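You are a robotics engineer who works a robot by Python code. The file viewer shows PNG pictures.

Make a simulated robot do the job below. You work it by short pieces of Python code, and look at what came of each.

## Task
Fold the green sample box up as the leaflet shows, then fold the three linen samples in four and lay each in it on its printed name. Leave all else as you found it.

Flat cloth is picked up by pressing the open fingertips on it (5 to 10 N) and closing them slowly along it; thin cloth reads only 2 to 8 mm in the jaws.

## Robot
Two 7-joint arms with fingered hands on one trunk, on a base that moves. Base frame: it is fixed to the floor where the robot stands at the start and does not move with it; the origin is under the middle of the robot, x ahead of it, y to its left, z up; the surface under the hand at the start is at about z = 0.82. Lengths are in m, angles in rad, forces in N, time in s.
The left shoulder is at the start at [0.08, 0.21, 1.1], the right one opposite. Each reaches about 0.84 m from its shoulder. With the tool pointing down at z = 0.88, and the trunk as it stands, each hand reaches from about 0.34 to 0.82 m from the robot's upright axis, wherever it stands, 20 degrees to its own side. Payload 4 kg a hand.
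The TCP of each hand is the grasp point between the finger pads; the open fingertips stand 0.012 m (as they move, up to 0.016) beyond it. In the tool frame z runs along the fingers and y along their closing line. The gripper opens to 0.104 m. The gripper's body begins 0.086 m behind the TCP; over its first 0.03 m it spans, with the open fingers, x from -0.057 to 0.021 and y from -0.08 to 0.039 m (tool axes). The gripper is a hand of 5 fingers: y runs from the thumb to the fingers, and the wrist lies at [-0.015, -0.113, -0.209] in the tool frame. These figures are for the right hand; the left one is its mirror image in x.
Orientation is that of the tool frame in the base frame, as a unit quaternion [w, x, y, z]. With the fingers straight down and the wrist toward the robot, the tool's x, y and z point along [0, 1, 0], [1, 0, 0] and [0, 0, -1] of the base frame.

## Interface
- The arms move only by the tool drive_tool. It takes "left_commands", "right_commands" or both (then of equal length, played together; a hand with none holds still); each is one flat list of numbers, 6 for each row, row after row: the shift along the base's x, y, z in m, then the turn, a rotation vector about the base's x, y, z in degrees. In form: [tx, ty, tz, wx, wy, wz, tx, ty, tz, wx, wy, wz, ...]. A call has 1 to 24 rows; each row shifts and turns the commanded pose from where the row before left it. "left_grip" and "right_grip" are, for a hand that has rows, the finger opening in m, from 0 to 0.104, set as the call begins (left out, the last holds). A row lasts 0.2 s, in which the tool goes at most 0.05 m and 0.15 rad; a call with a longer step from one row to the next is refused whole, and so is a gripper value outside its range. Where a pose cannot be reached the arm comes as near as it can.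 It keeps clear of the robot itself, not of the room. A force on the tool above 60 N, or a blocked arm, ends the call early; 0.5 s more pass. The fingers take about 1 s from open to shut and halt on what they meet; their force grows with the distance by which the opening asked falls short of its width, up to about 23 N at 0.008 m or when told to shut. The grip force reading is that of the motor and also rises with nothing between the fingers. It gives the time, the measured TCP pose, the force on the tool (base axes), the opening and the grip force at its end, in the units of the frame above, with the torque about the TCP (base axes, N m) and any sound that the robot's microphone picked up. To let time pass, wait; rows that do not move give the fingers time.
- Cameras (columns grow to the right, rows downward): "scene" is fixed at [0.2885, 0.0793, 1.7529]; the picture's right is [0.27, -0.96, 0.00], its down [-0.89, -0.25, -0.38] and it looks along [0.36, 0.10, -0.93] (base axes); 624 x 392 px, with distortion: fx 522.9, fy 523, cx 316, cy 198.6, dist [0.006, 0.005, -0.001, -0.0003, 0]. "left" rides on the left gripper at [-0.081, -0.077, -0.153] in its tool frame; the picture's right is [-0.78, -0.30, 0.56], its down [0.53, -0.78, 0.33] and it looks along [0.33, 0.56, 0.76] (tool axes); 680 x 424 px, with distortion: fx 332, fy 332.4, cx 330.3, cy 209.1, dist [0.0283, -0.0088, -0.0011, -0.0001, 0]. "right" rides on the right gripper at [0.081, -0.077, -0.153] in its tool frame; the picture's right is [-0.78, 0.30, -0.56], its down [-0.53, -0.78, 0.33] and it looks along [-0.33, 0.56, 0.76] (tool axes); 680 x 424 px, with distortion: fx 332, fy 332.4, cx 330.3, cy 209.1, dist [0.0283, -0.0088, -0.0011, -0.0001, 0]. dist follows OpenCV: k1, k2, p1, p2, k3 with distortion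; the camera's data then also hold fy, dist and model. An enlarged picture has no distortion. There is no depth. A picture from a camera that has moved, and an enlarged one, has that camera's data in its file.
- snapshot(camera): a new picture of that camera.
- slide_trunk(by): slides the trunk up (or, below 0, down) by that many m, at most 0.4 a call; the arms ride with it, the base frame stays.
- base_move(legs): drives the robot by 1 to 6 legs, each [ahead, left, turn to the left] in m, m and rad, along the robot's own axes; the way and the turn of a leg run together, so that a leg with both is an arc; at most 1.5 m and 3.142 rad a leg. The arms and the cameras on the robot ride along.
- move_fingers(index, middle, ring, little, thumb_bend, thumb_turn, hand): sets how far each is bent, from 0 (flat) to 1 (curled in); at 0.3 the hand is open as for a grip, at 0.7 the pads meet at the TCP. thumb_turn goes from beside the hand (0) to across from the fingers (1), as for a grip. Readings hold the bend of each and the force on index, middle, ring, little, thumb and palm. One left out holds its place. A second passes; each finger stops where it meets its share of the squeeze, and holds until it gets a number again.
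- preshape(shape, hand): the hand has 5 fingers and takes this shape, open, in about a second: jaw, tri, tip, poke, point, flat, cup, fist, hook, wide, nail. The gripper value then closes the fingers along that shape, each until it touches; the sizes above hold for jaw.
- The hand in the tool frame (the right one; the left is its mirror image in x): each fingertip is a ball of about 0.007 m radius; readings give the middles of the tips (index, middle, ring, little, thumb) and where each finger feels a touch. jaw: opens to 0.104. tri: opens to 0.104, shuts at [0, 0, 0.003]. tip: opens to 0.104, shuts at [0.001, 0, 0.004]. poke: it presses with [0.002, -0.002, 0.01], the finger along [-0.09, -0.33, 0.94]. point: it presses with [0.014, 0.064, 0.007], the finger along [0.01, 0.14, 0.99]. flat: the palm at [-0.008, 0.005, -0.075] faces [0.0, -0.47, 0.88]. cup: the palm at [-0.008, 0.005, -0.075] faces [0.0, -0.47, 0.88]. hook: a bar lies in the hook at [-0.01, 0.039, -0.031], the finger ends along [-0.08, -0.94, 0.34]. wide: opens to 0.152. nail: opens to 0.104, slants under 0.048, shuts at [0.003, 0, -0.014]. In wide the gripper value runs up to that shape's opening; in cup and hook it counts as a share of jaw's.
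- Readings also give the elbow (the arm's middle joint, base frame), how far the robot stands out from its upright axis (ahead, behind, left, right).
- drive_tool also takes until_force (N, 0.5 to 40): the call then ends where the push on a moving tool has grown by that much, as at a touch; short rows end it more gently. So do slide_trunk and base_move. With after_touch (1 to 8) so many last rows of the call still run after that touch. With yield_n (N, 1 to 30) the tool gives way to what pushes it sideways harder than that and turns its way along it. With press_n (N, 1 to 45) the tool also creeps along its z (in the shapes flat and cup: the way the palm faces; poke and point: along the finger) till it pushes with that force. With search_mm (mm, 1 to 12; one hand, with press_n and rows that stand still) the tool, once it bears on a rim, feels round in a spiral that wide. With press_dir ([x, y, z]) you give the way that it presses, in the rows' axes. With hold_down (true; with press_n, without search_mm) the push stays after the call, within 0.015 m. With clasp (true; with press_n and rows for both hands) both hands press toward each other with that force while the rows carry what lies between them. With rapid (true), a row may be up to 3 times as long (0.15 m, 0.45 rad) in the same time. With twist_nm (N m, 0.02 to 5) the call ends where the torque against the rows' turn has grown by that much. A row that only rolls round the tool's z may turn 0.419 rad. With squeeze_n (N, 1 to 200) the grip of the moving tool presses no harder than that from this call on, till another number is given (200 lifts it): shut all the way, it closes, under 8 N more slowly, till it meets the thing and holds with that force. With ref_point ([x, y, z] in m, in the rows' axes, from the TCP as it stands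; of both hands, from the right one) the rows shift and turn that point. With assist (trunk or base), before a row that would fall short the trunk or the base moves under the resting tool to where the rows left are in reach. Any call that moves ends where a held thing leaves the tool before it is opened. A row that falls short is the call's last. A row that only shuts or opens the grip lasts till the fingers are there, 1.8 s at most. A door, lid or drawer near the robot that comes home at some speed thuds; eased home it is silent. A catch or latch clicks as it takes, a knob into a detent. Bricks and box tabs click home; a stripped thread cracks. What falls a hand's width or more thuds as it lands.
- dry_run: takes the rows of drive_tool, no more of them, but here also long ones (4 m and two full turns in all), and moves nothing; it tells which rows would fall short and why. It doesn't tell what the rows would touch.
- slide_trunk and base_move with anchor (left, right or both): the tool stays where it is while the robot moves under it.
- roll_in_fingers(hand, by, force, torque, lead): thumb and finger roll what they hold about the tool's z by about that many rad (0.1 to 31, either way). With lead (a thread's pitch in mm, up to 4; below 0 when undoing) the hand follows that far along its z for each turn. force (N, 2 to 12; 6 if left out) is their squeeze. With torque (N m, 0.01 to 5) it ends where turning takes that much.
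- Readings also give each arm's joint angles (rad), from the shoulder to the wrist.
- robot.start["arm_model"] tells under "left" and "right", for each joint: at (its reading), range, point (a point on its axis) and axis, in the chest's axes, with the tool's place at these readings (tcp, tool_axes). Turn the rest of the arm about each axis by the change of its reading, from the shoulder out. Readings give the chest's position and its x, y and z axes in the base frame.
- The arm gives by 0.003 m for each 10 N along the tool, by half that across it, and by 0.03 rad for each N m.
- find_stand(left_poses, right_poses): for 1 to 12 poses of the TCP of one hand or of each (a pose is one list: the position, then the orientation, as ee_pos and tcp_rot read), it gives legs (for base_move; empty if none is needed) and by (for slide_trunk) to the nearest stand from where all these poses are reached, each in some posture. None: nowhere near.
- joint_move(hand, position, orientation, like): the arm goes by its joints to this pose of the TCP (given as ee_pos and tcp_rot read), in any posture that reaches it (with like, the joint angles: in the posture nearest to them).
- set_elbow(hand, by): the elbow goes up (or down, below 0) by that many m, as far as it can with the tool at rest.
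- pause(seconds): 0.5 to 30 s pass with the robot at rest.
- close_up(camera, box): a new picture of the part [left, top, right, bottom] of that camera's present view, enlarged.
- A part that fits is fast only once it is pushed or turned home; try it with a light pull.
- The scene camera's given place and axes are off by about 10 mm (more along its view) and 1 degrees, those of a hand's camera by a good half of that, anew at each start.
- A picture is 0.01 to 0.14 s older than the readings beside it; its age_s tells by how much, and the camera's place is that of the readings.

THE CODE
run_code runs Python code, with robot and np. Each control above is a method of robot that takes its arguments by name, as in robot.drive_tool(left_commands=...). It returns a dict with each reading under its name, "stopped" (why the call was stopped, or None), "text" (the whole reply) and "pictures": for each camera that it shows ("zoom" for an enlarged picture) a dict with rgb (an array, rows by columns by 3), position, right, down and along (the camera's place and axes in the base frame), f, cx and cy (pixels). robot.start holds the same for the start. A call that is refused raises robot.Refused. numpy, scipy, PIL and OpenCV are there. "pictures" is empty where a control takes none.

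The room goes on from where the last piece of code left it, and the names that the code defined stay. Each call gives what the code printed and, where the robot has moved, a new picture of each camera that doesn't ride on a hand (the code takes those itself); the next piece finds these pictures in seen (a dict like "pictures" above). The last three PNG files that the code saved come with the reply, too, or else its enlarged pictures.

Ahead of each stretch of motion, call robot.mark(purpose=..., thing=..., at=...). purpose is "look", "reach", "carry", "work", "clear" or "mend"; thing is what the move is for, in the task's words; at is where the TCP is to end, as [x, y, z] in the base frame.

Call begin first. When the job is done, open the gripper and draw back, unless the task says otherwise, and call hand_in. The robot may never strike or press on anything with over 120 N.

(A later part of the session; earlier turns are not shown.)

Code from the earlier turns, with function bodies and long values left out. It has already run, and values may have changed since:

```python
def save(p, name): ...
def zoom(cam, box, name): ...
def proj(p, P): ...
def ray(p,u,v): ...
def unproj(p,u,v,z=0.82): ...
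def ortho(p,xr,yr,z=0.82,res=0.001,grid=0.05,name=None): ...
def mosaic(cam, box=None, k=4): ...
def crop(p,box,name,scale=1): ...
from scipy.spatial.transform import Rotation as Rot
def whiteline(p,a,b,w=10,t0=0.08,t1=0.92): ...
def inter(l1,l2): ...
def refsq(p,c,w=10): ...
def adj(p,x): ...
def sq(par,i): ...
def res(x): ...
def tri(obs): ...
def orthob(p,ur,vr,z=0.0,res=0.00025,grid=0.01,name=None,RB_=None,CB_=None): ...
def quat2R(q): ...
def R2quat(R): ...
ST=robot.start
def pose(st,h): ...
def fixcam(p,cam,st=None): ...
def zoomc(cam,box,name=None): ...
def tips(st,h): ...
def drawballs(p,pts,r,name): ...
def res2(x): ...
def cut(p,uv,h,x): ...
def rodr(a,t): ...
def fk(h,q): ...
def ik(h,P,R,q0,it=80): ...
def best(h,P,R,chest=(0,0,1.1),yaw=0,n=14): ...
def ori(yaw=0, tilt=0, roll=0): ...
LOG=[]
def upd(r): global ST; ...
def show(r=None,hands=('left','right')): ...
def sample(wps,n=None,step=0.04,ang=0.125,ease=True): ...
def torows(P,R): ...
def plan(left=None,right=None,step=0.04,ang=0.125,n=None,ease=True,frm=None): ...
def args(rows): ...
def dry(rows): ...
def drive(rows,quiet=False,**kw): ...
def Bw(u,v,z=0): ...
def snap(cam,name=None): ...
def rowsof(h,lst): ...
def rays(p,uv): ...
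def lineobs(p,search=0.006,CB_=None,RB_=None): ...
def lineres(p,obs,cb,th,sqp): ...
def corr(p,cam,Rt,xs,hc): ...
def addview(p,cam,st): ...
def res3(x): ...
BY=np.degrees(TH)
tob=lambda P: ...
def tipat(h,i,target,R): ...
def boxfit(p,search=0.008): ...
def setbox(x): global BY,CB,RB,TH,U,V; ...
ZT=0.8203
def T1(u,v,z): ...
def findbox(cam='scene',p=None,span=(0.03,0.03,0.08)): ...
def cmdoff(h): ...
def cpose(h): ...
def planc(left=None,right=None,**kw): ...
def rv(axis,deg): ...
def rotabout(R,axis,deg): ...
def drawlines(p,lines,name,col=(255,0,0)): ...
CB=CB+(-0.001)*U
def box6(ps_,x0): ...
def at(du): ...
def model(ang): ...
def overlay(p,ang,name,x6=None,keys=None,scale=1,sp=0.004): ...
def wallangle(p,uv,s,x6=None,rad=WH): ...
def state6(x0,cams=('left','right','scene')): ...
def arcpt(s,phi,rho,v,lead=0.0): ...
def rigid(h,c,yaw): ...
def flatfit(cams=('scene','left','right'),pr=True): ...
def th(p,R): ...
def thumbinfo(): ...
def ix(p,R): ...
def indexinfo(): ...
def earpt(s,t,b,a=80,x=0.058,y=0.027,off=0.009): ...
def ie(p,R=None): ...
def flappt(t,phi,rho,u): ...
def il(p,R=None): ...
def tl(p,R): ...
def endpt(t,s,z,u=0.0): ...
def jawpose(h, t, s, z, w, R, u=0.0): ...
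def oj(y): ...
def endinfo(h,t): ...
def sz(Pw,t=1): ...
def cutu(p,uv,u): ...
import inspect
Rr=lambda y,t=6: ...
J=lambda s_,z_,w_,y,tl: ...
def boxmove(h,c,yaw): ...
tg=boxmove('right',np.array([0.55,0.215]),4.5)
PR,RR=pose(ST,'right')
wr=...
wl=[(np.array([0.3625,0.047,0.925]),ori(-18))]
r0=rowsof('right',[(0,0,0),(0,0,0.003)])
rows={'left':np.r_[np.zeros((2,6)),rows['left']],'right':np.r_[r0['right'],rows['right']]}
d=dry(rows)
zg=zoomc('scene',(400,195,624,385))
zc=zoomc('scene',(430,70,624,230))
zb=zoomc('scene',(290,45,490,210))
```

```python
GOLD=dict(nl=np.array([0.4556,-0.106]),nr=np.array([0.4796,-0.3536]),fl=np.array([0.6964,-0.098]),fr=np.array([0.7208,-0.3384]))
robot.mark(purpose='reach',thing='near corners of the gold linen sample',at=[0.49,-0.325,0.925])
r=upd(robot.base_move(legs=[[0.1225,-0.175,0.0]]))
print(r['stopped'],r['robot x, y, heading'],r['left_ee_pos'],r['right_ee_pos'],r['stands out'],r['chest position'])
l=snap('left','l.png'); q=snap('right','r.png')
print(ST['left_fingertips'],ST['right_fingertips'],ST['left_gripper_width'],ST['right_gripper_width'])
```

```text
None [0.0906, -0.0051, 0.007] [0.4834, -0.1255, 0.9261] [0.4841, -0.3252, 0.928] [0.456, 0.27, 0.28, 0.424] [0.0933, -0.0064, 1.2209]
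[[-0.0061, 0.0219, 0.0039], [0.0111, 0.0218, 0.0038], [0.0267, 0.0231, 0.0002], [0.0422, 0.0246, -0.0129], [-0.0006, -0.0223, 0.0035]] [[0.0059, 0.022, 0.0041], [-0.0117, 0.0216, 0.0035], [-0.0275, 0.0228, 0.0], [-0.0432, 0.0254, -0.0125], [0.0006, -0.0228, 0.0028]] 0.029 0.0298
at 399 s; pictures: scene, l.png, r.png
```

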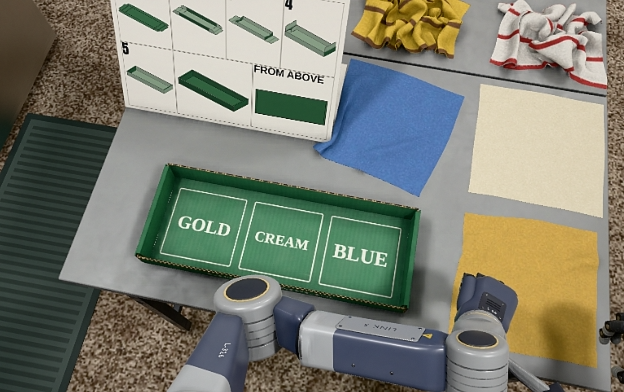

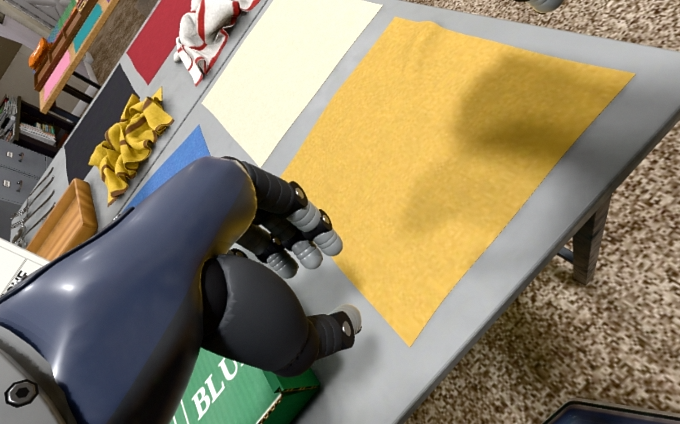

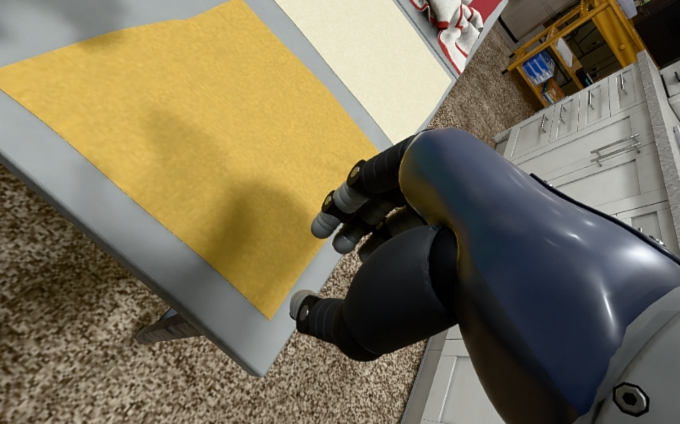

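```python
print('nl',unproj(l,410,346,ZT+0.001),'nr',unproj(l,635,73,ZT+0.001),'fr',unproj(l,394,17,ZT+0.001))
print('nr',unproj(q,270,319,ZT+0.001)); print(GOLD)
for h in('left','right'): print(h,ST[h+'_joint angles'],ST[h+'_elbow'])
```

```text
nl [ 0.4553 -0.1079  0.8213] nr [ 0.4789 -0.3532  0.8213] fr [ 0.7186 -0.337   0.8213]
nr [ 0.478  -0.3537  0.8213]
{'nl': array([ 0.4556, -0.106 ]), 'nr': array([ 0.4796, -0.3536]), 'fl': array([ 0.6964, -0.098 ]), 'fr': array([ 0.7208, -0.3384])}
left [-0.126, 0.819, -1.183, 1.73, 0.213, -1.686, 1.077] [0.3829, 0.1983, 1.0097]
right [0.817, 0.241, -0.175, 2.063, 0.576, -1.838, -0.667] [0.204, -0.2557, 0.9263]
at 399 s; pictures: none, as the robot has not moved
```

```python
def uvec(a): return np.array([np.cos(np.radians(a)),np.sin(np.radians(a))])
def cornerpinch(C,h,din=0.005,dside=0.017,w=0.03,inw=15,z=ZT+0.0135,tilt=1):
    e2=(C['nl']-C['nr']); e2/=np.linalg.norm(e2); e1=np.array([e2[1],-e2[0]]); yaw=np.degrees(np.arctan2(e1[1],e1[0]))
    sg=1 if h=='left' else -1; c=C['nl' if h=='left' else 'nr']
    th=c+e1*din-sg*e2*dside; y=yaw-sg*inw
    return (np.r_[th+uvec(y)*(w+0.015)/2,z],ori(y,tilt))
def hinfo(hs=('left','right')):
    for h in hs:
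        print(h,'t',ST['t'],'P',ST[h+'_ee_pos'],'F',ST[h+'_ft_force'],'w',ST[h+'_gripper_width'],'gf',ST[h+'_grip_force'],'ff',ST[h+'_finger forces'],'tipz',np.round(tips(ST,h)[:,2]-ZT,4),'tipy',[t[1] for t in ST[h+'_fingertips']])
    if ST['stopped']: print('STOP',ST['stopped'])
    for l in ST['text'].split('\n'):
        if 'heard' in l or 'short' in l: print(l)
gl=cornerpinch(GOLD,'left'); gr=cornerpinch(GOLD,'right'); print(gl[0],gr[0])
up=lambda g,dz:(g[0]+[0,0,dz],g[1])
rows=plan(left=[up(gl,0.02),gl],right=[up(gr,0.02),gr],step=0.03)
d=dry(rows)
if 'fall short' not in d['text']:
    robot.mark(purpose='reach',thing='near corners of the gold linen sample',at=gr[0].round(4).tolist())
    r=drive(rows,quiet=True); hinfo()
    r=drive({h:np.zeros((3,6)) for h in('left','right')},quiet=True,press_n=7); hinfo()
    l=zoomc('left',(220,150,480,312),'l.png'); q=zoomc('right',(200,150,460,312),'r.png')
```

```text
[ 0.4844 -0.1261  0.8338] [ 0.504  -0.3283  0.8338]
DRY 5 rows: every row is in reach
left fingertips at the last pose, as now bent (base frame): [[0.505, -0.135, 0.831], [0.508, -0.118, 0.831], [0.511, -0.103, 0.835], [0.515, -0.088, 0.847], [0.462, -0.122, 0.831]]
right fingertips at the last pose, as now bent (base frame): [[0.521, -0.313, 0.831], [0.527, -0.329, 0.831], [0.534, -0.345, 0.835], [0.541, -0.358, 0.847], [0.481, -0.335, 0.831]]
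left t 400.6 P [0.4839, -0.126, 0.8343] F [0.2, -0.4, 0.6] w 0.029 gf 0.0 ff [0.1, 0.0, 0.0, 0.1, 0.0, 0.0] tipz [0.0105 0.0106 0.0143 0.0275 0.0101] tipy [0.0219, 0.0218, 0.0231, 0.0246, -0.0223]
right t 400.6 P [0.5027, -0.3263, 0.8353] F [-0.4, 0.2, 0.0] w 0.0298 gf 0.1 ff [0.0, 0.0, 0.0, 0.1, 0.1, 0.0] tipz [0.0113 0.0118 0.0153 0.0278 0.0118] tipy [0.022, 0.0216, 0.0228, 0.0254, -0.0228]
left t 401.6 P [0.483, -0.1257, 0.8314] F [-0.5, 0.0, 7.7] w 0.0318 gf 0.0 ff [0.0, 0.0, 0.0, 0.0, 1.8, 0.0] tipz [0.0075 0.0089 0.0112 0.0243 0.0073] tipy [0.0219, 0.0222, 0.0231, 0.0246, -0.0226]
right t 401.6 P [0.503, -0.3254, 0.832] F [-1.4, 0.1, 8.8] w 0.0302 gf 0.1 ff [0.1, 0.0, 0.1, 0.1, 3.1, 0.0] tipz [0.0079 0.0085 0.012  0.0246 0.0086] tipy [0.022, 0.0216, 0.0228, 0.0254, -0.0228]
at 402 s; pictures: scene, l.png, r.png
```

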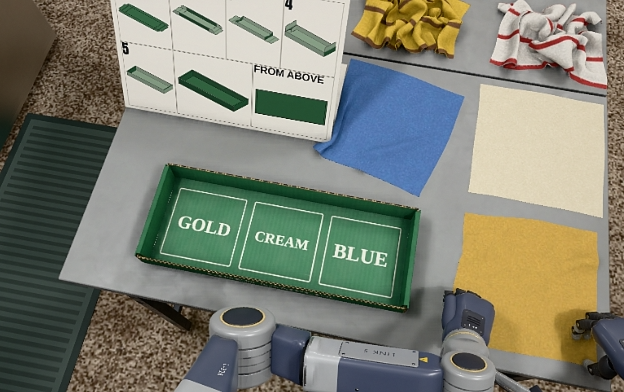

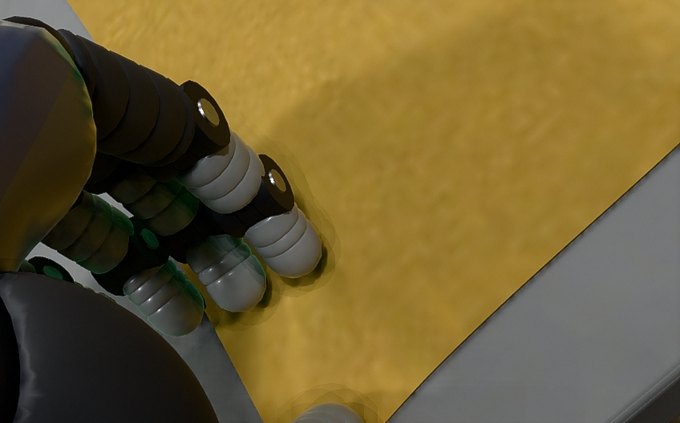

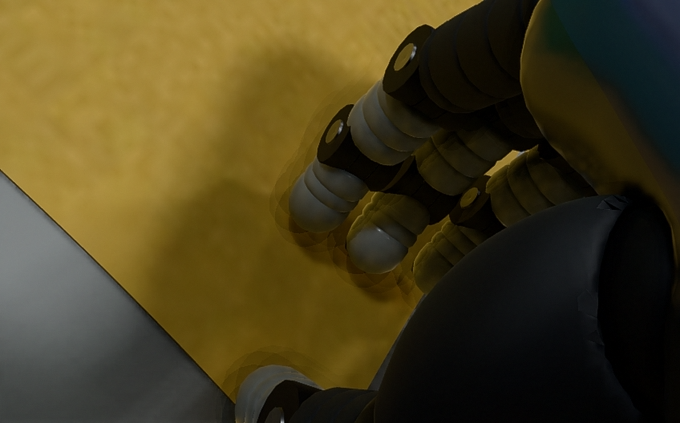

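```python
robot.mark(purpose='work',thing='near corners of the gold linen sample (pinch)',at=gr[0].round(4).tolist())
r=drive({h:np.zeros((7,6)) for h in('left','right')},quiet=True,press_n=7,left_grip=0.0,right_grip=0.0,squeeze_n=7); hinfo()
l=zoomc('left',(220,190,480,352),'l.png'); q=zoomc('right',(200,190,460,352),'r.png')
```

```text
left t 404.0 P [0.4825, -0.1262, 0.8326] F [-1.6, -0.4, 4.5] w 0.0 gf 7.0 ff [0.0, 0.0, 0.0, 0.0, 0.0, 0.1] tipz [0.0086 0.0084 0.0119 0.0236 0.0094] tipy [0.0036, 0.0, 0.0003, 0.0021, -0.0054]
right t 404.0 P [0.5032, -0.3252, 0.832] F [-0.5, 0.9, 7.1] w 0.0 gf 6.6 ff [0.0, 0.0, 0.2, 0.1, 0.1, 0.0] tipz [0.0077 0.0086 0.0116 0.024  0.009 ] tipy [0.0018, -0.0021, 0.0, 0.0025, -0.0047]
at 404 s; pictures: scene, l.png, r.png
```

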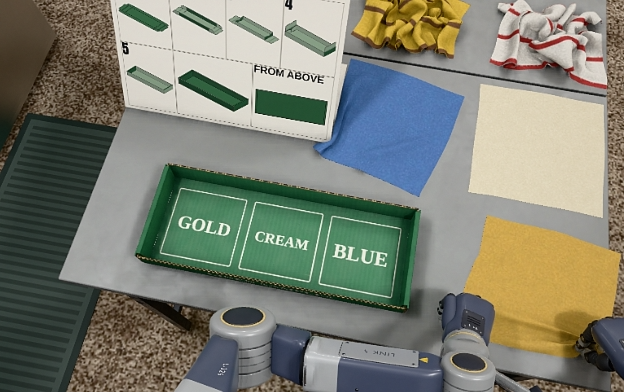

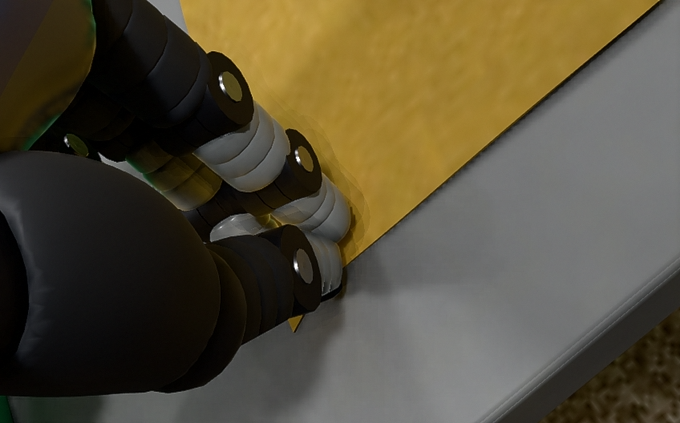

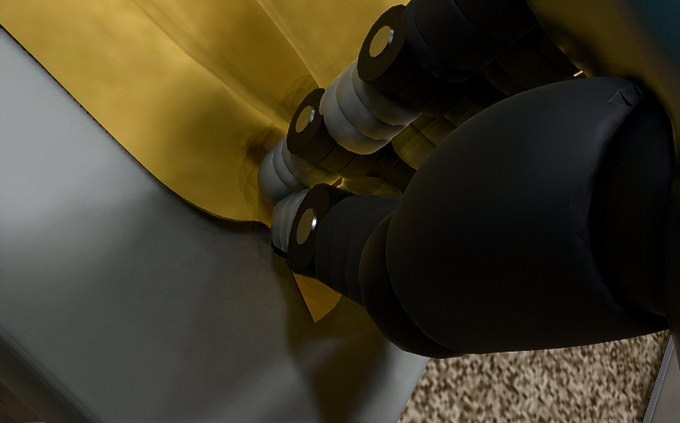

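```python
zg=zoomc('scene',(410,195,624,392),'z.png')
l=snap('left','l.png'); q=snap('right','r.png')
print(ST['left_fingertips'],ST['right_fingertips'],ST['left_touch'] if 'left_touch' in ST else None,ST.get('right_touch'))
print(LOG[-1])
```

```text
[[-0.0055, 0.0036, 0.0038], [0.0114, 0.0, 0.0039], [0.0284, 0.0003, 0.0004], [0.0427, 0.0021, -0.0113], [0.0006, -0.0054, 0.0028]] [[0.006, 0.0018, 0.004], [-0.0113, -0.0021, 0.0031], [-0.0291, 0.0, 0.0001], [-0.0429, 0.0025, -0.0122], [-0.0009, -0.0047, 0.0026]] None None
t: 404.0
left_ee_pos: [0.4825, -0.1262, 0.8326]
left_tcp_rot: [0.007, 0.764, 0.646, 0.005]
left_ft_force: [-1.6, -0.4, 4.5]
left_mean force: [-1.51, -0.29, 6.74]
left_moment: [-0.01, 0.06, -0.02]
left_gripper_width: 0.0
left_grip_force: 7.0
left_shape: jaw
left_bend: [0.7, 0.72, 0.72, 0.72, 0.7, 1.0]
left_finger forces: [0.0, 0.0, 0.0, 0.0, 0.0, 0.1]
left_fingertips: [[-0.0055, 0.0036, 0.0038], [0.0114, 0.0, 0.0039], [0.0284, 0.0003, 0.0004], [0.0427, 0.0021, -0.0113], [0.0006, -0.0054, 0.0028]]
left_joint angles: [-0.131, 0.654, -1.293, 1.552, -0.002, -1.525, 1.265]
left_elbow: [0.3508, 0.2032, 0.9774]
right_ee_pos: [0.5032, -0.3252, 0.832]
right_tcp_rot: [0.005, 0.569, 0.822, 0.007]
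right_ft_force: [-0.5, 0.9, 7.1]
right_mean force: [-0.95, 0.04, 6.57]
right_moment: [0.02, -0.03, 0.02]
right_gripper_width: 0.0
right_grip_force: 6.6
right_shape: jaw
right_bend: [0.7, 0.72, 0.72, 0.71, 0.7, 1.0]
right_finger forces: [0.0, 0.0, 0.2, 0.1, 0.1, 0.0]
right_fingertips: [[0.006, 0.0018, 0.004], [-0.0113, -0.0021, 0.0031], [-0.0291, 0.0, 0.0001], [-0.0429, 0.0025, -0.0122], [-0.0009, -0.0047, 0.0026]]
right_joint angles: [0.806, 0.087, -0.176, 1.831, 0.555, -1.513, -0.901]
right_elbow: [0.1718, -0.2204, 0.9183]
left joints allow a turn about the tool's z of: [3.665, -1.047]
right joints allow a turn about the tool's z of: [2.094, -3.142]
trunk travel left (down, up): [-0.596, 0.244]
robot x, y, heading: [0.0906, -0.0051, 0.008]
stands out: [0.458, 0.27, 0.282, 0.434]
chest position: [0.0922, -0.0046, 1.2199]
chest axes: [[1.0, 0.0028, -0.0008], [-0.0028, 1.0, 0.0001], [0.0008, -0.0001, 1.0]]
at 404 s; pictures: z.png, l.png, r.png
```

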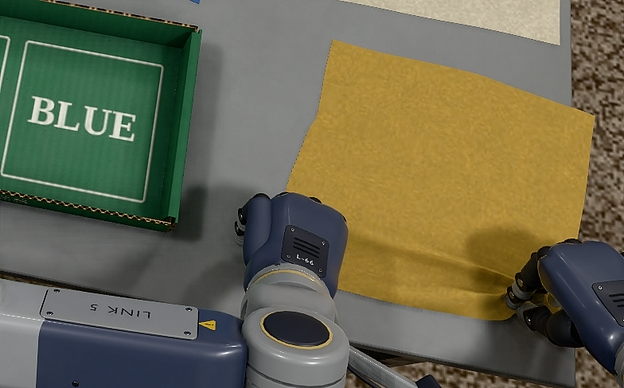

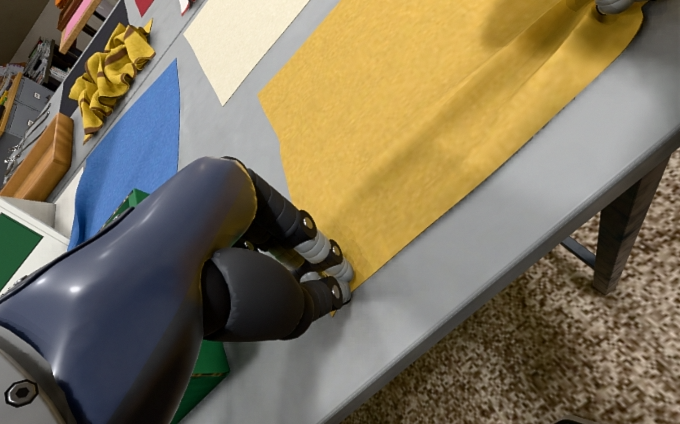

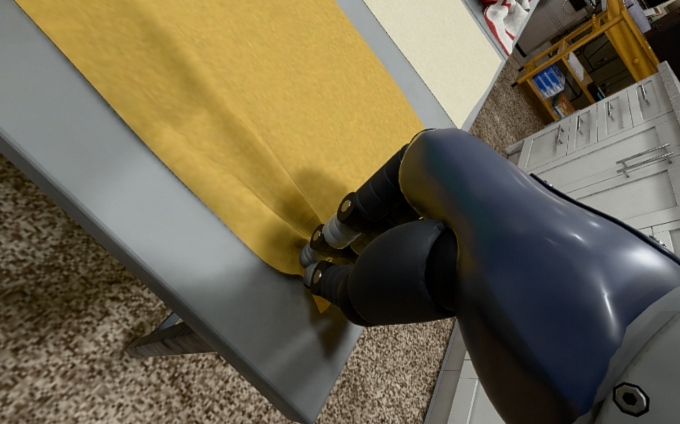

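```python
print('fl',unproj(zg,334,39,ZT+.001),'fr',unproj(zg,595,116,ZT+.001))
l2=zoomc('left',(290,240,400,330),'l.png'); q2=zoomc('right',(270,230,380,320),'r.png')
ortho(l,(0.42,0.60),(-0.36,-0.08),z=ZT+0.001,res=0.0003,grid=0.02,name='o.png')
print(tips(ST,'left').round(4),tips(ST,'right').round(4))
```

```text
fl [ 0.7029 -0.1404  0.8213] fr [ 0.6902 -0.3818  0.8213]
[[ 0.4852 -0.1322  0.8289]
 [ 0.4845 -0.115   0.8287]
 [ 0.4875 -0.0982  0.8322]
 [ 0.4915 -0.0844  0.8439]
 [ 0.4773 -0.1247  0.8297]] [[ 0.5028 -0.3189  0.828 ]
 [ 0.5053 -0.3365  0.8289]
 [ 0.5134 -0.3524  0.8319]
 [ 0.5204 -0.3645  0.8443]
 [ 0.4992 -0.3277  0.8293]]
at 404 s; pictures: l.png, r.png, o.png
```

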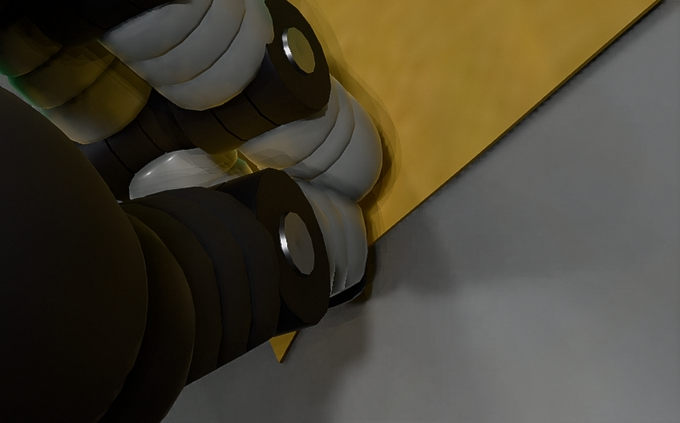

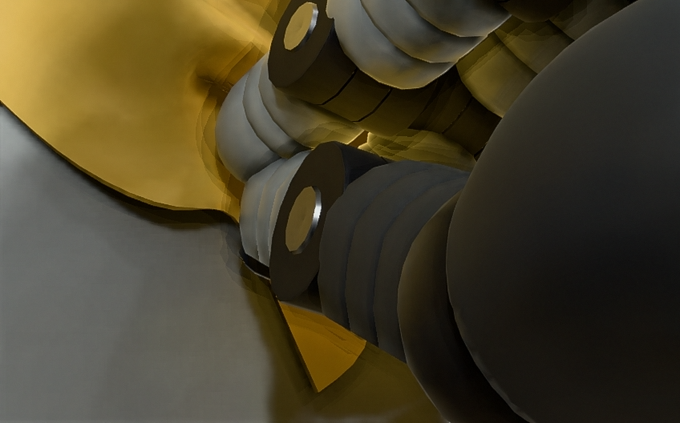

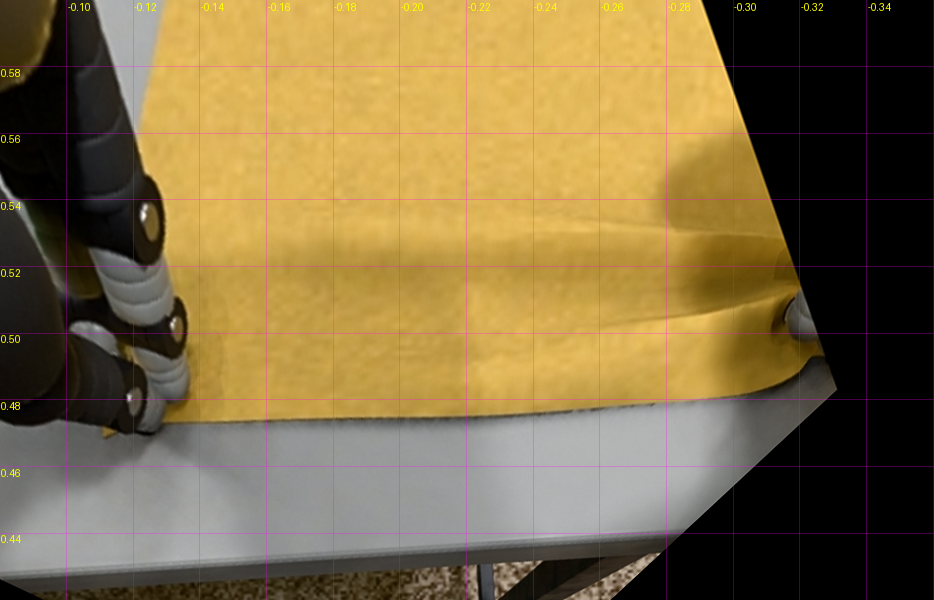

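```python
PL,RL=pose(ST,'left'); Rn=ori(-10,-0.3); w=0.042
th=np.array([0.4805,-0.130]); g=(np.r_[th+uvec(-10)*(w+0.015)/2,ZT+0.0135],Rn)
robot.mark(purpose='mend',thing='near left corner of the gold linen sample',at=g[0].round(4).tolist())
r=drive(planc(left=[(PL+[0,0,0.009],RL)],ease=False),quiet=True); hinfo(['left'])
l=zoomc('left',(220,190,480,352),'l0.png')
r=drive(plan(left=[up(g,0.008),g],step=0.015),quiet=True,left_grip=w); hinfo(['left'])
r=drive({'left':np.zeros((2,6))},quiet=True,press_n=9); hinfo(['left'])
l=zoomc('left',(220,170,520,380),'l.png')
```

```text
left t 405.4 P [0.4831, -0.1262, 0.8398] F [0.7, 0.4, 0.1] w 0.0 gf 6.9 ff [0.0, 0.0, 0.1, 0.1, 0.1, 0.0] tipz [0.0159 0.0154 0.0201 0.0319 0.0166] tipy [0.0043, 0.0031, 0.0047, 0.0063, -0.0054]
left t 407.4 P [0.5091, -0.1353, 0.8353] F [-0.4, 0.1, -0.6] w 0.0404 gf 0.1 ff [0.1, 0.1, 0.0, 0.0, 0.1, 0.0] tipz [0.011  0.0105 0.0133 0.0268 0.0122] tipy [0.0285, 0.0276, 0.0292, 0.0309, -0.0296]
left t 408.3 P [0.5088, -0.1357, 0.8324] F [-0.7, 0.1, 8.8] w 0.0409 gf 0.0 ff [0.0, 0.0, 0.1, 0.0, 0.1, 0.0] tipz [0.0082 0.0076 0.0104 0.0238 0.0092] tipy [0.0285, 0.0276, 0.0292, 0.0309, -0.0296]
at 408 s; pictures: scene, l0.png, l.png
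```

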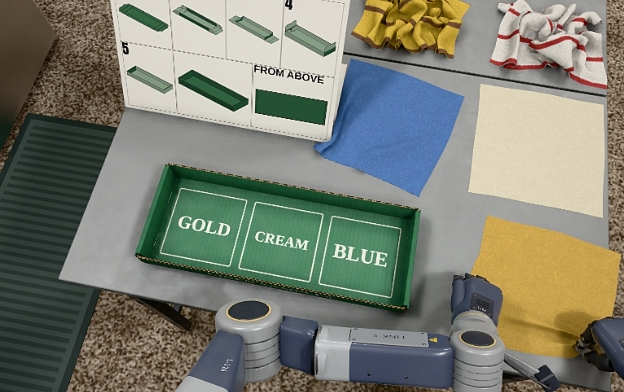

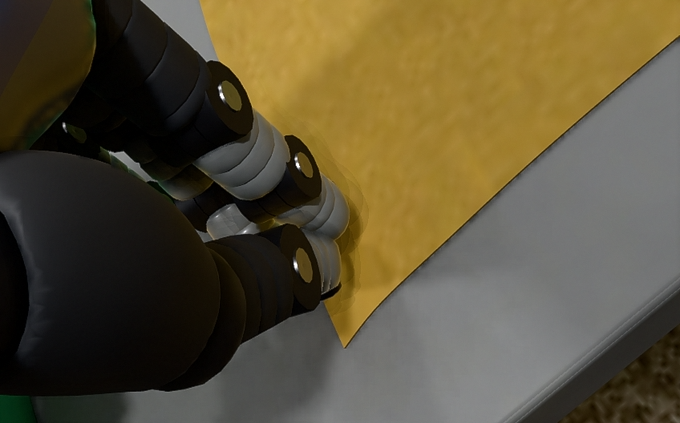

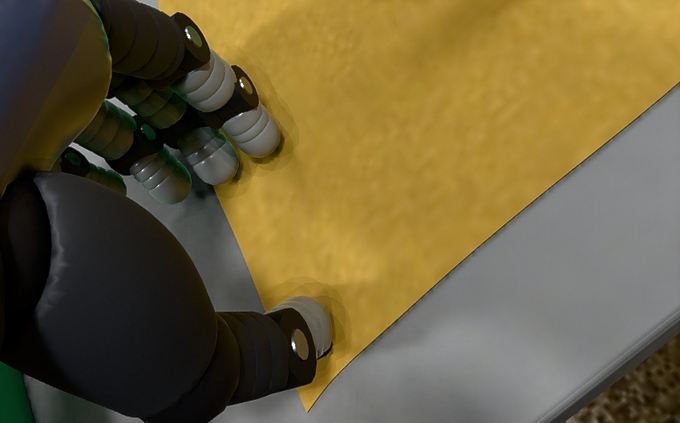

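```python
def share(h,r=None):
    r=r or ST; P,R=pose(r,h); F=np.array(r.get(h+'_mean force',r[h+'_ft_force'])); M=np.array(r[h+'_moment'])
    # centre of pressure on the table plane, along the closing line (+ = finger side)
    dz=-0.011; cx=(-M[1]+dz*F[0])/F[2]; cy=(M[0]+dz*F[1])/F[2]
    c=np.array([cx,cy,0]); return np.round([c@R[:,1],c@R[:,0],F[2]],4)
print(share('left'),ST['left_moment'],ST.get('left_mean force'))
for tx in LOG[-7:]:
    print([l for l in tx.split('\n') if l.startswith(('t:','left_moment','left_ft','right_moment','right_ft'))])
```

```text
[-0.0288 -0.0057  4.68  ] [0.0, 0.14, -0.02] [-0.24, 0.27, 4.68]
['t: 398.6', 'left_ft_force: [-0.4, 0.0, -0.1]', 'left_moment: [0.01, 0.0, -0.01]', 'right_ft_force: [-0.1, 0.2, 0.0]', 'right_moment: [0.01, 0.01, 0.0]']
['t: 400.6', 'left_ft_force: [0.2, -0.4, 0.6]', 'left_moment: [-0.04, -0.01, -0.01]', 'right_ft_force: [-0.4, 0.2, 0.0]', 'right_moment: [0.01, 0.01, -0.01]']
['t: 401.6', 'left_ft_force: [-0.5, 0.0, 7.7]', 'left_moment: [0.02, 0.18, 0.01]', 'right_ft_force: [-1.4, 0.1, 8.8]', 'right_moment: [-0.07, 0.17, -0.03]']
['t: 404.0', 'left_ft_force: [-1.6, -0.4, 4.5]', 'left_moment: [-0.01, 0.06, -0.02]', 'right_ft_force: [-0.5, 0.9, 7.1]', 'right_moment: [0.02, -0.03, 0.02]']
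['t: 405.4', 'left_ft_force: [0.7, 0.4, 0.1]', 'left_moment: [-0.03, 0.02, -0.01]', 'right_ft_force: [-0.8, -0.2, 8.0]', 'right_moment: [-0.01, -0.03, -0.02]']
['t: 407.4', 'left_ft_force: [-0.4, 0.1, -0.6]', 'left_moment: [-0.01, 0.01, 0.01]', 'right_ft_force: [-0.4, 1.1, 7.1]', 'right_moment: [0.0, 0.0, 0.02]']
['t: 408.3', 'left_ft_force: [-0.7, 0.1, 8.8]', 'left_moment: [0.0, 0.14, -0.02]', 'right_ft_force: [-0.7, 0.9, 8.2]', 'right_moment: [0.01, 0.01, 0.0]']
at 408 s; pictures: none, as the robot has not moved
```

```python
def share(h):
    P,R=pose(ST,h); F=np.array(ST[h+'_ft_force']); M=np.array(ST[h+'_moment'])
    dz=-0.011; c=np.array([(-M[1]+dz*F[0])/F[2],(M[0]+dz*F[1])/F[2],0]); return np.round([c@R[:,1],c@R[:,0],F[2]],4)
rv=Rot.from_matrix(ori(-10,-1.1)@ori(-10,-0.3).T).as_rotvec(degrees=True)
r=drive({'left':np.array([[0,0,0,*rv],[0]*6])},quiet=True,press_n=9); print(share('left'))
r=drive({'left':np.zeros((3,6))},quiet=True,press_n=9,left_grip=0.024,squeeze_n=5); hinfo(['left']); print(share('left'))
l=zoomc('left',(220,170,520,380),'l.png')
```

```text
[0.0211 0.0031 8.7   ]
left t 410.3 P [0.5108, -0.1367, 0.8313] F [1.6, -0.4, 7.9] w 0.0253 gf 0.1 ff [0.0, 0.0, 0.0, 0.0, 0.0, 0.1] tipz [0.0081 0.0075 0.0102 0.0221 0.0098] tipy [0.0169, 0.0175, 0.0152, 0.0165, -0.0147]
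[ 0.0138 -0.0034  7.9   ]
at 410 s; pictures: scene, l.png
```

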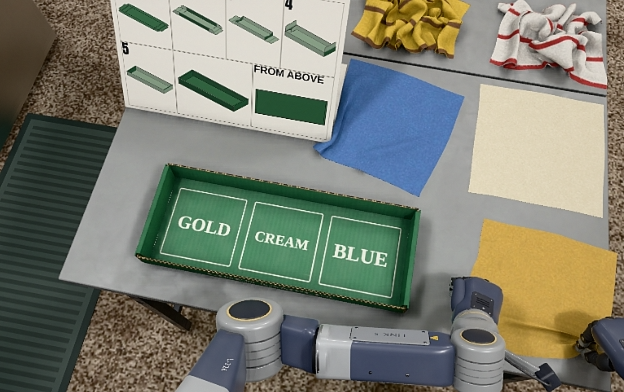

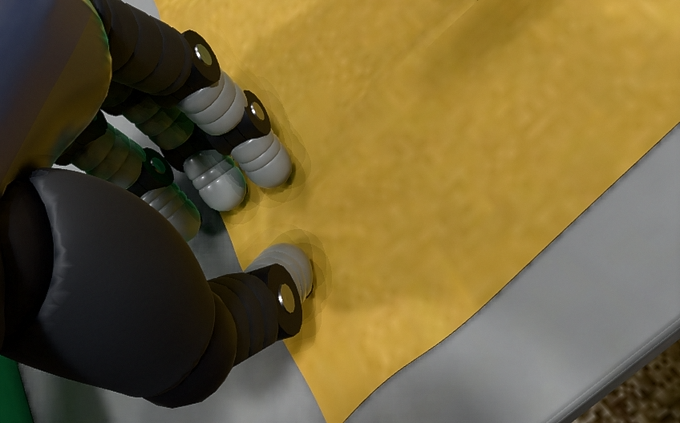

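```python
import ast
def parse(tx):
    o={}
    for l in tx.split('\n'):
        if ': ' in l:
            k,v=l.split(': ',1)
            try: o[k]=ast.literal_eval(v)
            except Exception: o[k]=v
    return o
def tiltof(r,h):
    R=pose(r,h)[1]; return np.round([np.degrees(np.arcsin(R[2,1])),np.degrees(np.arcsin(R[2,0]))],2)
for tx in LOG[-8:]:
    o=parse(tx)
    for h in('left','right'):
        P,R=pose(o,h); F=np.array(o[h+'_ft_force']); M=np.array(o[h+'_moment']); c=np.array([(-M[1]-0.011*F[0]),(M[0]-0.011*F[1]),0])
        print(o['t'],h,'tilt,roll',tiltof(o,h),'z %.4f'%(P[2]-ZT),'Fz',F[2],'M along %.3f'%(c@R[:,1]),'tips',np.array(o[h+'_fingertips'])[[0,1,4]][:,1:].tolist())
l=snap('left'); ortho(l,(0.42,0.60),(-0.36,-0.08),z=ZT+0.001,res=0.0003,grid=0.02,name='o.png')
print(tips(ST,'left').round(4))
```

```text
400.6 left tilt,roll [1.04 0.17] z 0.0140 Fz 0.6 M along 0.014 tips [[0.0219, 0.0039], [0.0218, 0.0038], [-0.0223, 0.0035]]
400.6 right tilt,roll [0.92 0.08] z 0.0150 Fz 0.0 M along -0.003 tips [[0.022, 0.0041], [0.0216, 0.0035], [-0.0228, 0.0028]]
401.6 left tilt,roll [ 0.82 -0.09] z 0.0111 Fz 7.7 M along -0.175 tips [[0.0219, 0.0039], [0.0222, 0.0025], [-0.0226, 0.0035]]
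401.6 right tilt,roll [0.83 0.02] z 0.0117 Fz 8.8 M along -0.170 tips [[0.022, 0.0041], [0.0216, 0.0035], [-0.0228, 0.0028]]
404.0 left tilt,roll [ 0.98 -0.08] z 0.0123 Fz 4.5 M along -0.041 tips [[0.0036, 0.0038], [0.0, 0.0039], [-0.0054, 0.0028]]
404.0 right tilt,roll [ 0.99 -0.01] z 0.0117 Fz 7.1 M along 0.037 tips [[0.0018, 0.004], [-0.0021, 0.0031], [-0.0047, 0.0026]]
405.4 left tilt,roll [0.97 0.08] z 0.0195 Fz 0.1 M along -0.022 tips [[0.0043, 0.0037], [0.0031, 0.0042], [-0.0054, 0.0028]]
405.4 right tilt,roll [ 0.99 -0.01] z 0.0117 Fz 8.0 M along 0.034 tips [[0.0018, 0.004], [-0.0021, 0.0031], [-0.0047, 0.0026]]
407.4 left tilt,roll [-0.15 -0.18] z 0.0150 Fz -0.6 M along -0.004 tips [[0.0285, 0.0039], [0.0276, 0.0044], [-0.0296, 0.0029]]
407.4 right tilt,roll [ 0.99 -0.01] z 0.0117 Fz 7.1 M along -0.000 tips [[0.0018, 0.004], [-0.0021, 0.0031], [-0.0047, 0.0026]]
408.3 left tilt,roll [-0.05 -0.41] z 0.0121 Fz 8.8 M along -0.130 tips [[0.0285, 0.0039], [0.0276, 0.0044], [-0.0296, 0.0029]]
408.3 right tilt,roll [ 0.99 -0.01] z 0.0117 Fz 8.2 M along -0.002 tips [[0.0018, 0.004], [-0.0021, 0.0031], [-0.0047, 0.0026]]
409.2 left tilt,roll [-0.29 -0.35] z 0.0115 Fz 8.7 M along 0.184 tips [[0.0258, 0.0036], [0.0272, 0.004], [-0.0296, 0.0029]]
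409.2 right tilt,roll [ 0.99 -0.01] z 0.0117 Fz 7.6 M along 0.010 tips [[0.0018, 0.004], [-0.0021, 0.0031], [-0.0047, 0.0026]]
410.3 left tilt,roll [-0.53 -0.45] z 0.0110 Fz 7.9 M along 0.109 tips [[0.0169, 0.0028], [0.0175, 0.0032], [-0.0147, 0.0013]]
410.3 right tilt,roll [0.92 0.08] z 0.0117 Fz 7.0 M along 0.009 tips [[0.0018, 0.004], [-0.0021, 0.0031], [-0.0047, 0.0026]]
[[ 0.5264 -0.1453  0.8284]
 [ 0.53   -0.1286  0.8278]
 [ 0.5306 -0.1121  0.8305]
 [ 0.5344 -0.0983  0.8424]
 [ 0.4964 -0.1338  0.8301]]
at 410 s; pictures: o.png
```

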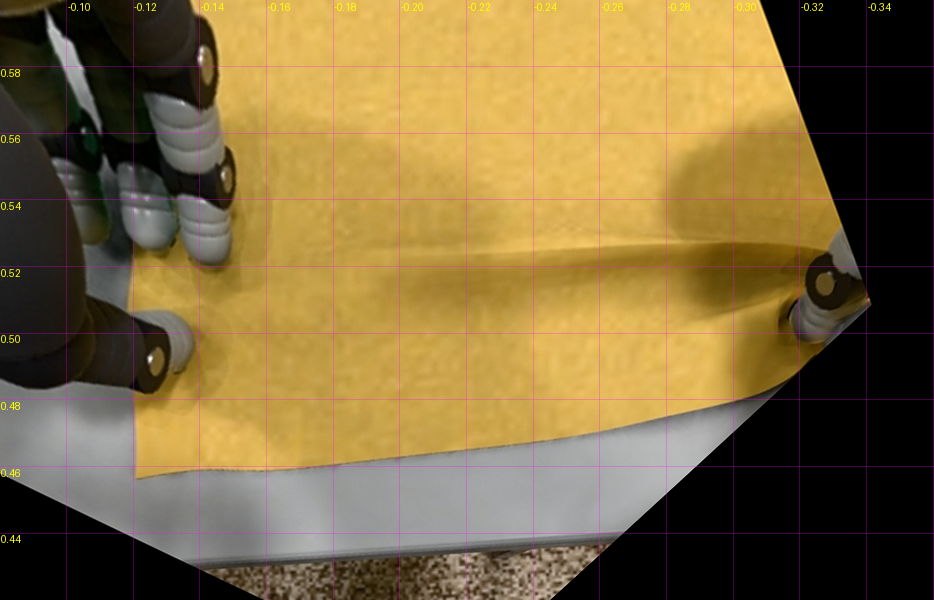

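```python
def malong(h):
    P,R=pose(ST,h); F=np.array(ST[h+'_ft_force']); M=np.array(ST[h+'_moment'])
    c=np.array([-M[1]-0.011*F[0],M[0]-0.011*F[1],0]); t=np.array(ST[h+'_fingertips']); d=t[:2,1].mean()-t[4,1]; mid=(t[:2,1].mean()+t[4,1])/2
    m=c@R[:,1]-mid*F[2]
    return m,d,F[2],0.5+m/(d*max(F[2],1))      # last: the fingers' share of the load
def tiltrow(h,deg):
    ax=pose(ST,h)[1][:,0].copy(); ax[2]=0; ax/=np.linalg.norm(ax)
    y=pose(ST,h)[1][:,1]; sg=np.sign(np.cross(ax,y)[2])
    return [0,0,0,*(ax*sg*deg)]
def trim(hs,want=0.33,band=0.17,N=10,tries=3):
    for k in range(tries):
        rows={}; need=False
        for h in hs:
            m,d,F,f=malong(h); dt=0
            if abs(f-want)>band:
                dt=(f-want)*d*F*(1.72+0.78*(0.057/d)**2); need=True
                if f<0.06 or f>0.94: dt*=1.5
            print('  trim',h,'share %.2f F %.1f d %.4f tilt'%(f,F,d),tiltof(ST,h),'-> %.2f'%dt)
            rows[h]=np.array([tiltrow(h,dt)])
        if not need: return
        drive(rows,quiet=True,press_n=N)
    for h in hs: print('  after',h,np.round(malong(h),3))
PL,RL=pose(ST,'left'); Rn=ori(-10,-0.2); w=0.035
th=np.array([0.4635,-0.137]); g=(np.r_[th+uvec(-10)*(w+0.015)/2,ZT+0.0125],Rn)
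robot.mark(purpose='mend',thing='near left corner of the gold linen sample',at=g[0].round(4).tolist())
r=drive(planc(left=[(PL+[0,0,0.008],RL)],ease=False),quiet=True)
r=drive(plan(left=[up(g,0.007),g],step=0.018),quiet=True,left_grip=w); hinfo(['left'])
r=drive({'left':np.zeros((2,6))},quiet=True,press_n=10); hinfo(['left'])
trim(['left'])
l=zoomc('left',(220,170,520,380),'l.png')
```

```text
left t 412.1 P [0.4871, -0.141, 0.8326] F [-0.2, -0.4, 1.9] w 0.0356 gf 0.1 ff [0.0, 0.0, 0.0, 0.0, 0.0, 0.1] tipz [0.0082 0.0083 0.0121 0.0238 0.0096] tipy [0.0233, 0.0236, 0.0253, 0.027, -0.026]
left t 412.9 P [0.487, -0.1412, 0.8324] F [-0.8, 0.1, 9.9] w 0.0356 gf 0.0 ff [0.0, 0.1, 0.1, 0.1, 0.7, 0.0] tipz [0.0081 0.0082 0.0119 0.0236 0.0093] tipy [0.0233, 0.0236, 0.0253, 0.027, -0.026]
  trim left share 0.51 F 9.9 d 0.0494 tilt [ 0.01 -0.16] -> 0.25
  trim left share 0.61 F 9.8 d 0.0494 tilt [ 0.03 -0.32] -> 0.37
  trim left share 0.27 F 10.8 d 0.0498 tilt [ 0.42 -0.21] -> 0.00
at 414 s; pictures: scene, l.png
```

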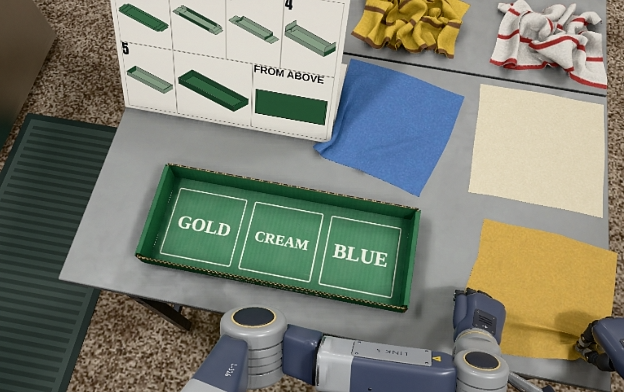

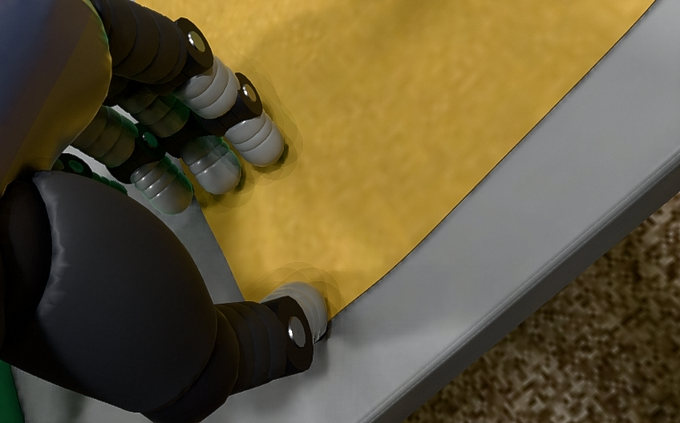

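```python
r=drive({'left':np.zeros((2,6))},quiet=True,press_n=10,left_grip=0.023,squeeze_n=6); hinfo(['left']); print(np.round(malong('left'),3),tiltof(ST,'left'))
l=zoomc('left',(220,170,520,380),'l.png')
```

```text
left t 414.8 P [0.4871, -0.1421, 0.8307] F [1.0, -0.6, 6.5] w 0.0237 gf 6.0 ff [0.1, 0.1, 0.0, 0.1, 0.3, 0.0] tipz [0.0073 0.0079 0.0103 0.0229 0.0096] tipy [0.0158, 0.0172, 0.0151, 0.0158, -0.0133]
[0.089 0.03  6.5   0.962] [ 0.42 -0.21]
at 415 s; pictures: scene, l.png
```

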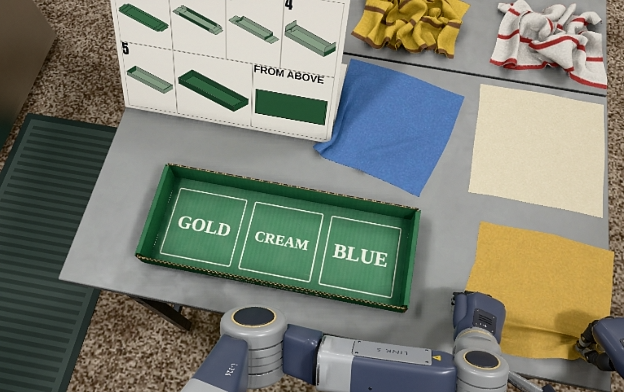

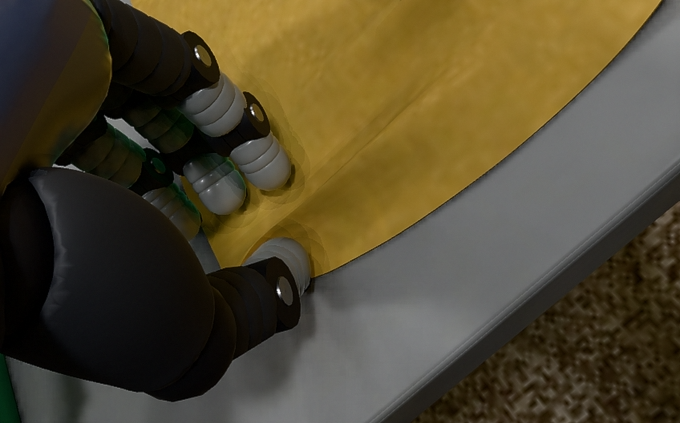

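```python
r=drive({'left':np.array([tiltrow('left',1.4)])},quiet=True,press_n=9); print(np.round(malong('left'),3),tiltof(ST,'left'))
r=drive({'left':np.zeros((4,6))},quiet=True,press_n=9,left_grip=0.0,squeeze_n=7); hinfo(['left']); print(np.round(malong('left'),3),tiltof(ST,'left'))
l=zoomc('left',(220,170,520,380),'l.png'); zg=zoomc('scene',(410,195,624,392),'z.png')
```

```text
[-0.051  0.029  8.7    0.299] [ 2.05 -0.23]
left t 416.9 P [0.4876, -0.1425, 0.8303] F [1.0, -1.0, 9.2] w 0.0108 gf 6.9 ff [0.1, 0.0, 0.1, 0.0, 0.2, 0.0] tipz [0.0073 0.0072 0.01   0.0219 0.009 ] tipy [0.0085, 0.0108, 0.0082, 0.0099, -0.0064]
[0.073 0.016 9.2   0.994] [ 2.29 -0.13]
at 417 s; pictures: scene, l.png, z.png
```

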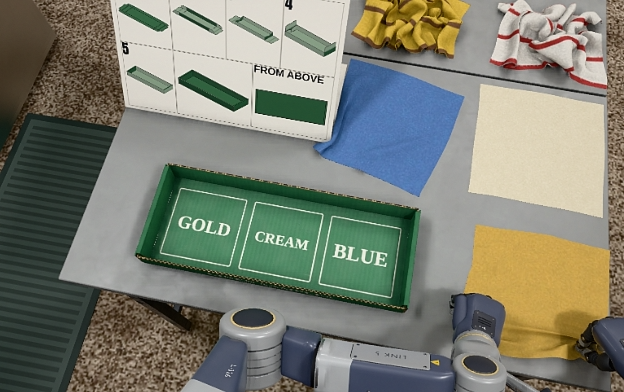

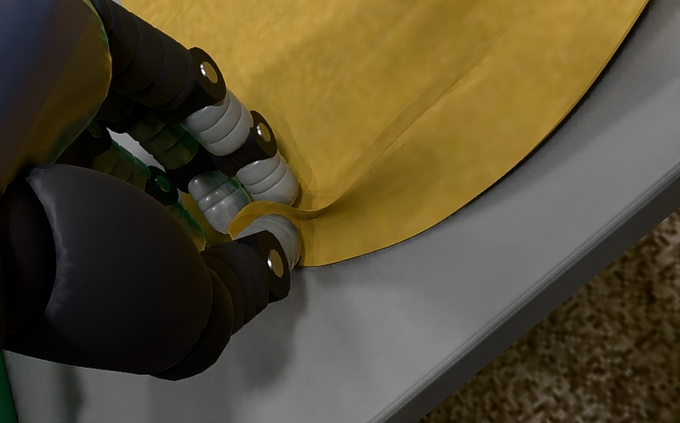

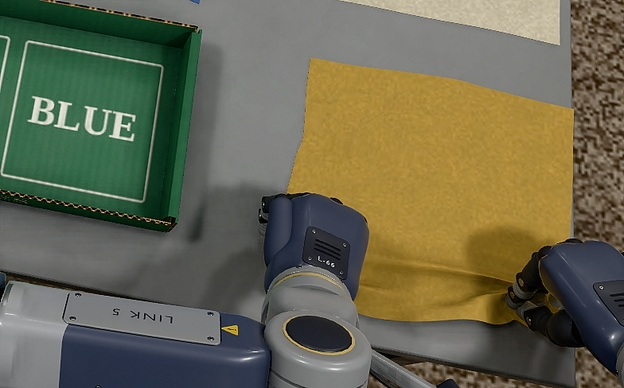

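```python
robot.mark(purpose='work',thing='gold linen sample, first fold',at=[0.68,-0.33,0.835])
r=drive({h:np.array([[0,0,0.005,0,0,0],[0,0,0.008,0,0,0],[0,0,0.010,0,0,0]]) for h in('left','right')},quiet=True,left_grip=0.0,right_grip=0.0,squeeze_n=12); hinfo()
l=zoomc('left',(220,170,520,380),'l.png'); q=zoomc('right',(170,170,470,380),'r.png'); zg=zoomc('scene',(410,195,624,392),'z.png')
```

```text
left t 417.9 P [0.4882, -0.1418, 0.8501] F [-0.9, -0.3, 0.2] w 0.0069 gf 11.8 ff [0.0, 0.1, 0.1, 0.0, 0.0, 0.0] tipz [0.027  0.0287 0.0296 0.0417 0.0297] tipy [0.0085, 0.0065, 0.005, 0.007, -0.0041]
right t 417.9 P [0.5034, -0.3265, 0.8529] F [0.9, -0.2, -0.9] w 0.0 gf 12.3 ff [0.0, 0.0, 0.1, 0.0, 0.0, 0.0] tipz [0.0286 0.0276 0.0324 0.0447 0.0299] tipy [0.0018, -0.0014, 0.0, 0.0025, -0.0047]
at 419 s; pictures: scene, l.png, r.png, z.png
```

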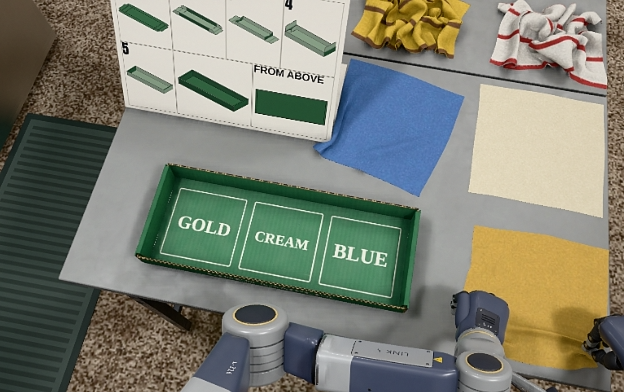

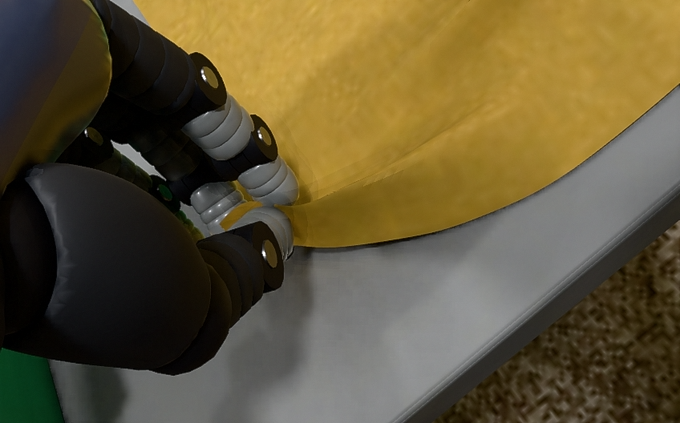

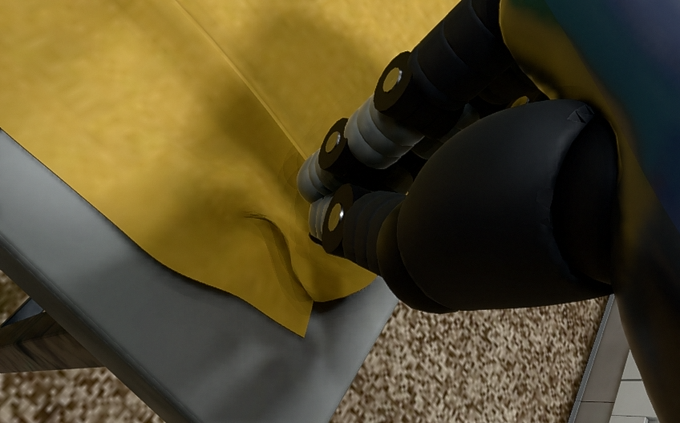

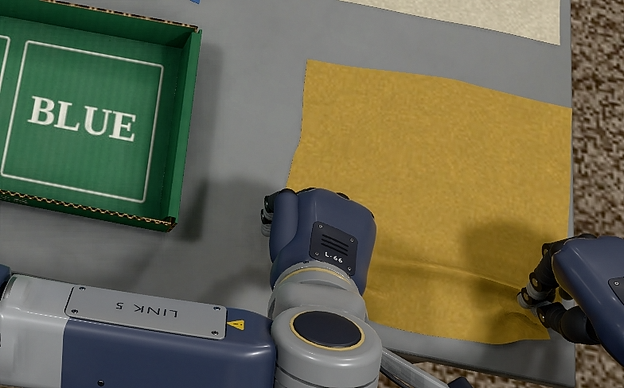

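```python
q=snap('right'); l=snap('left')
ortho(q,(0.42,0.60),(-0.40,-0.18),z=ZT+0.001,res=0.0003,grid=0.02,name='o.png')
ortho(l,(0.42,0.60),(-0.40,-0.18),z=ZT+0.001,res=0.0003,grid=0.02,name='o2.png')
z=zoomc('scene',(540,300,624,380),'z.png')
print(tips(ST,'right').round(4))
```

```text
[[ 0.503  -0.3202  0.8489]
 [ 0.5059 -0.3371  0.8479]
 [ 0.5136 -0.3538  0.8527]
 [ 0.5206 -0.3659  0.865 ]
 [ 0.4993 -0.329   0.8502]]
at 422 s; pictures: o.png, o2.png, z.png
```

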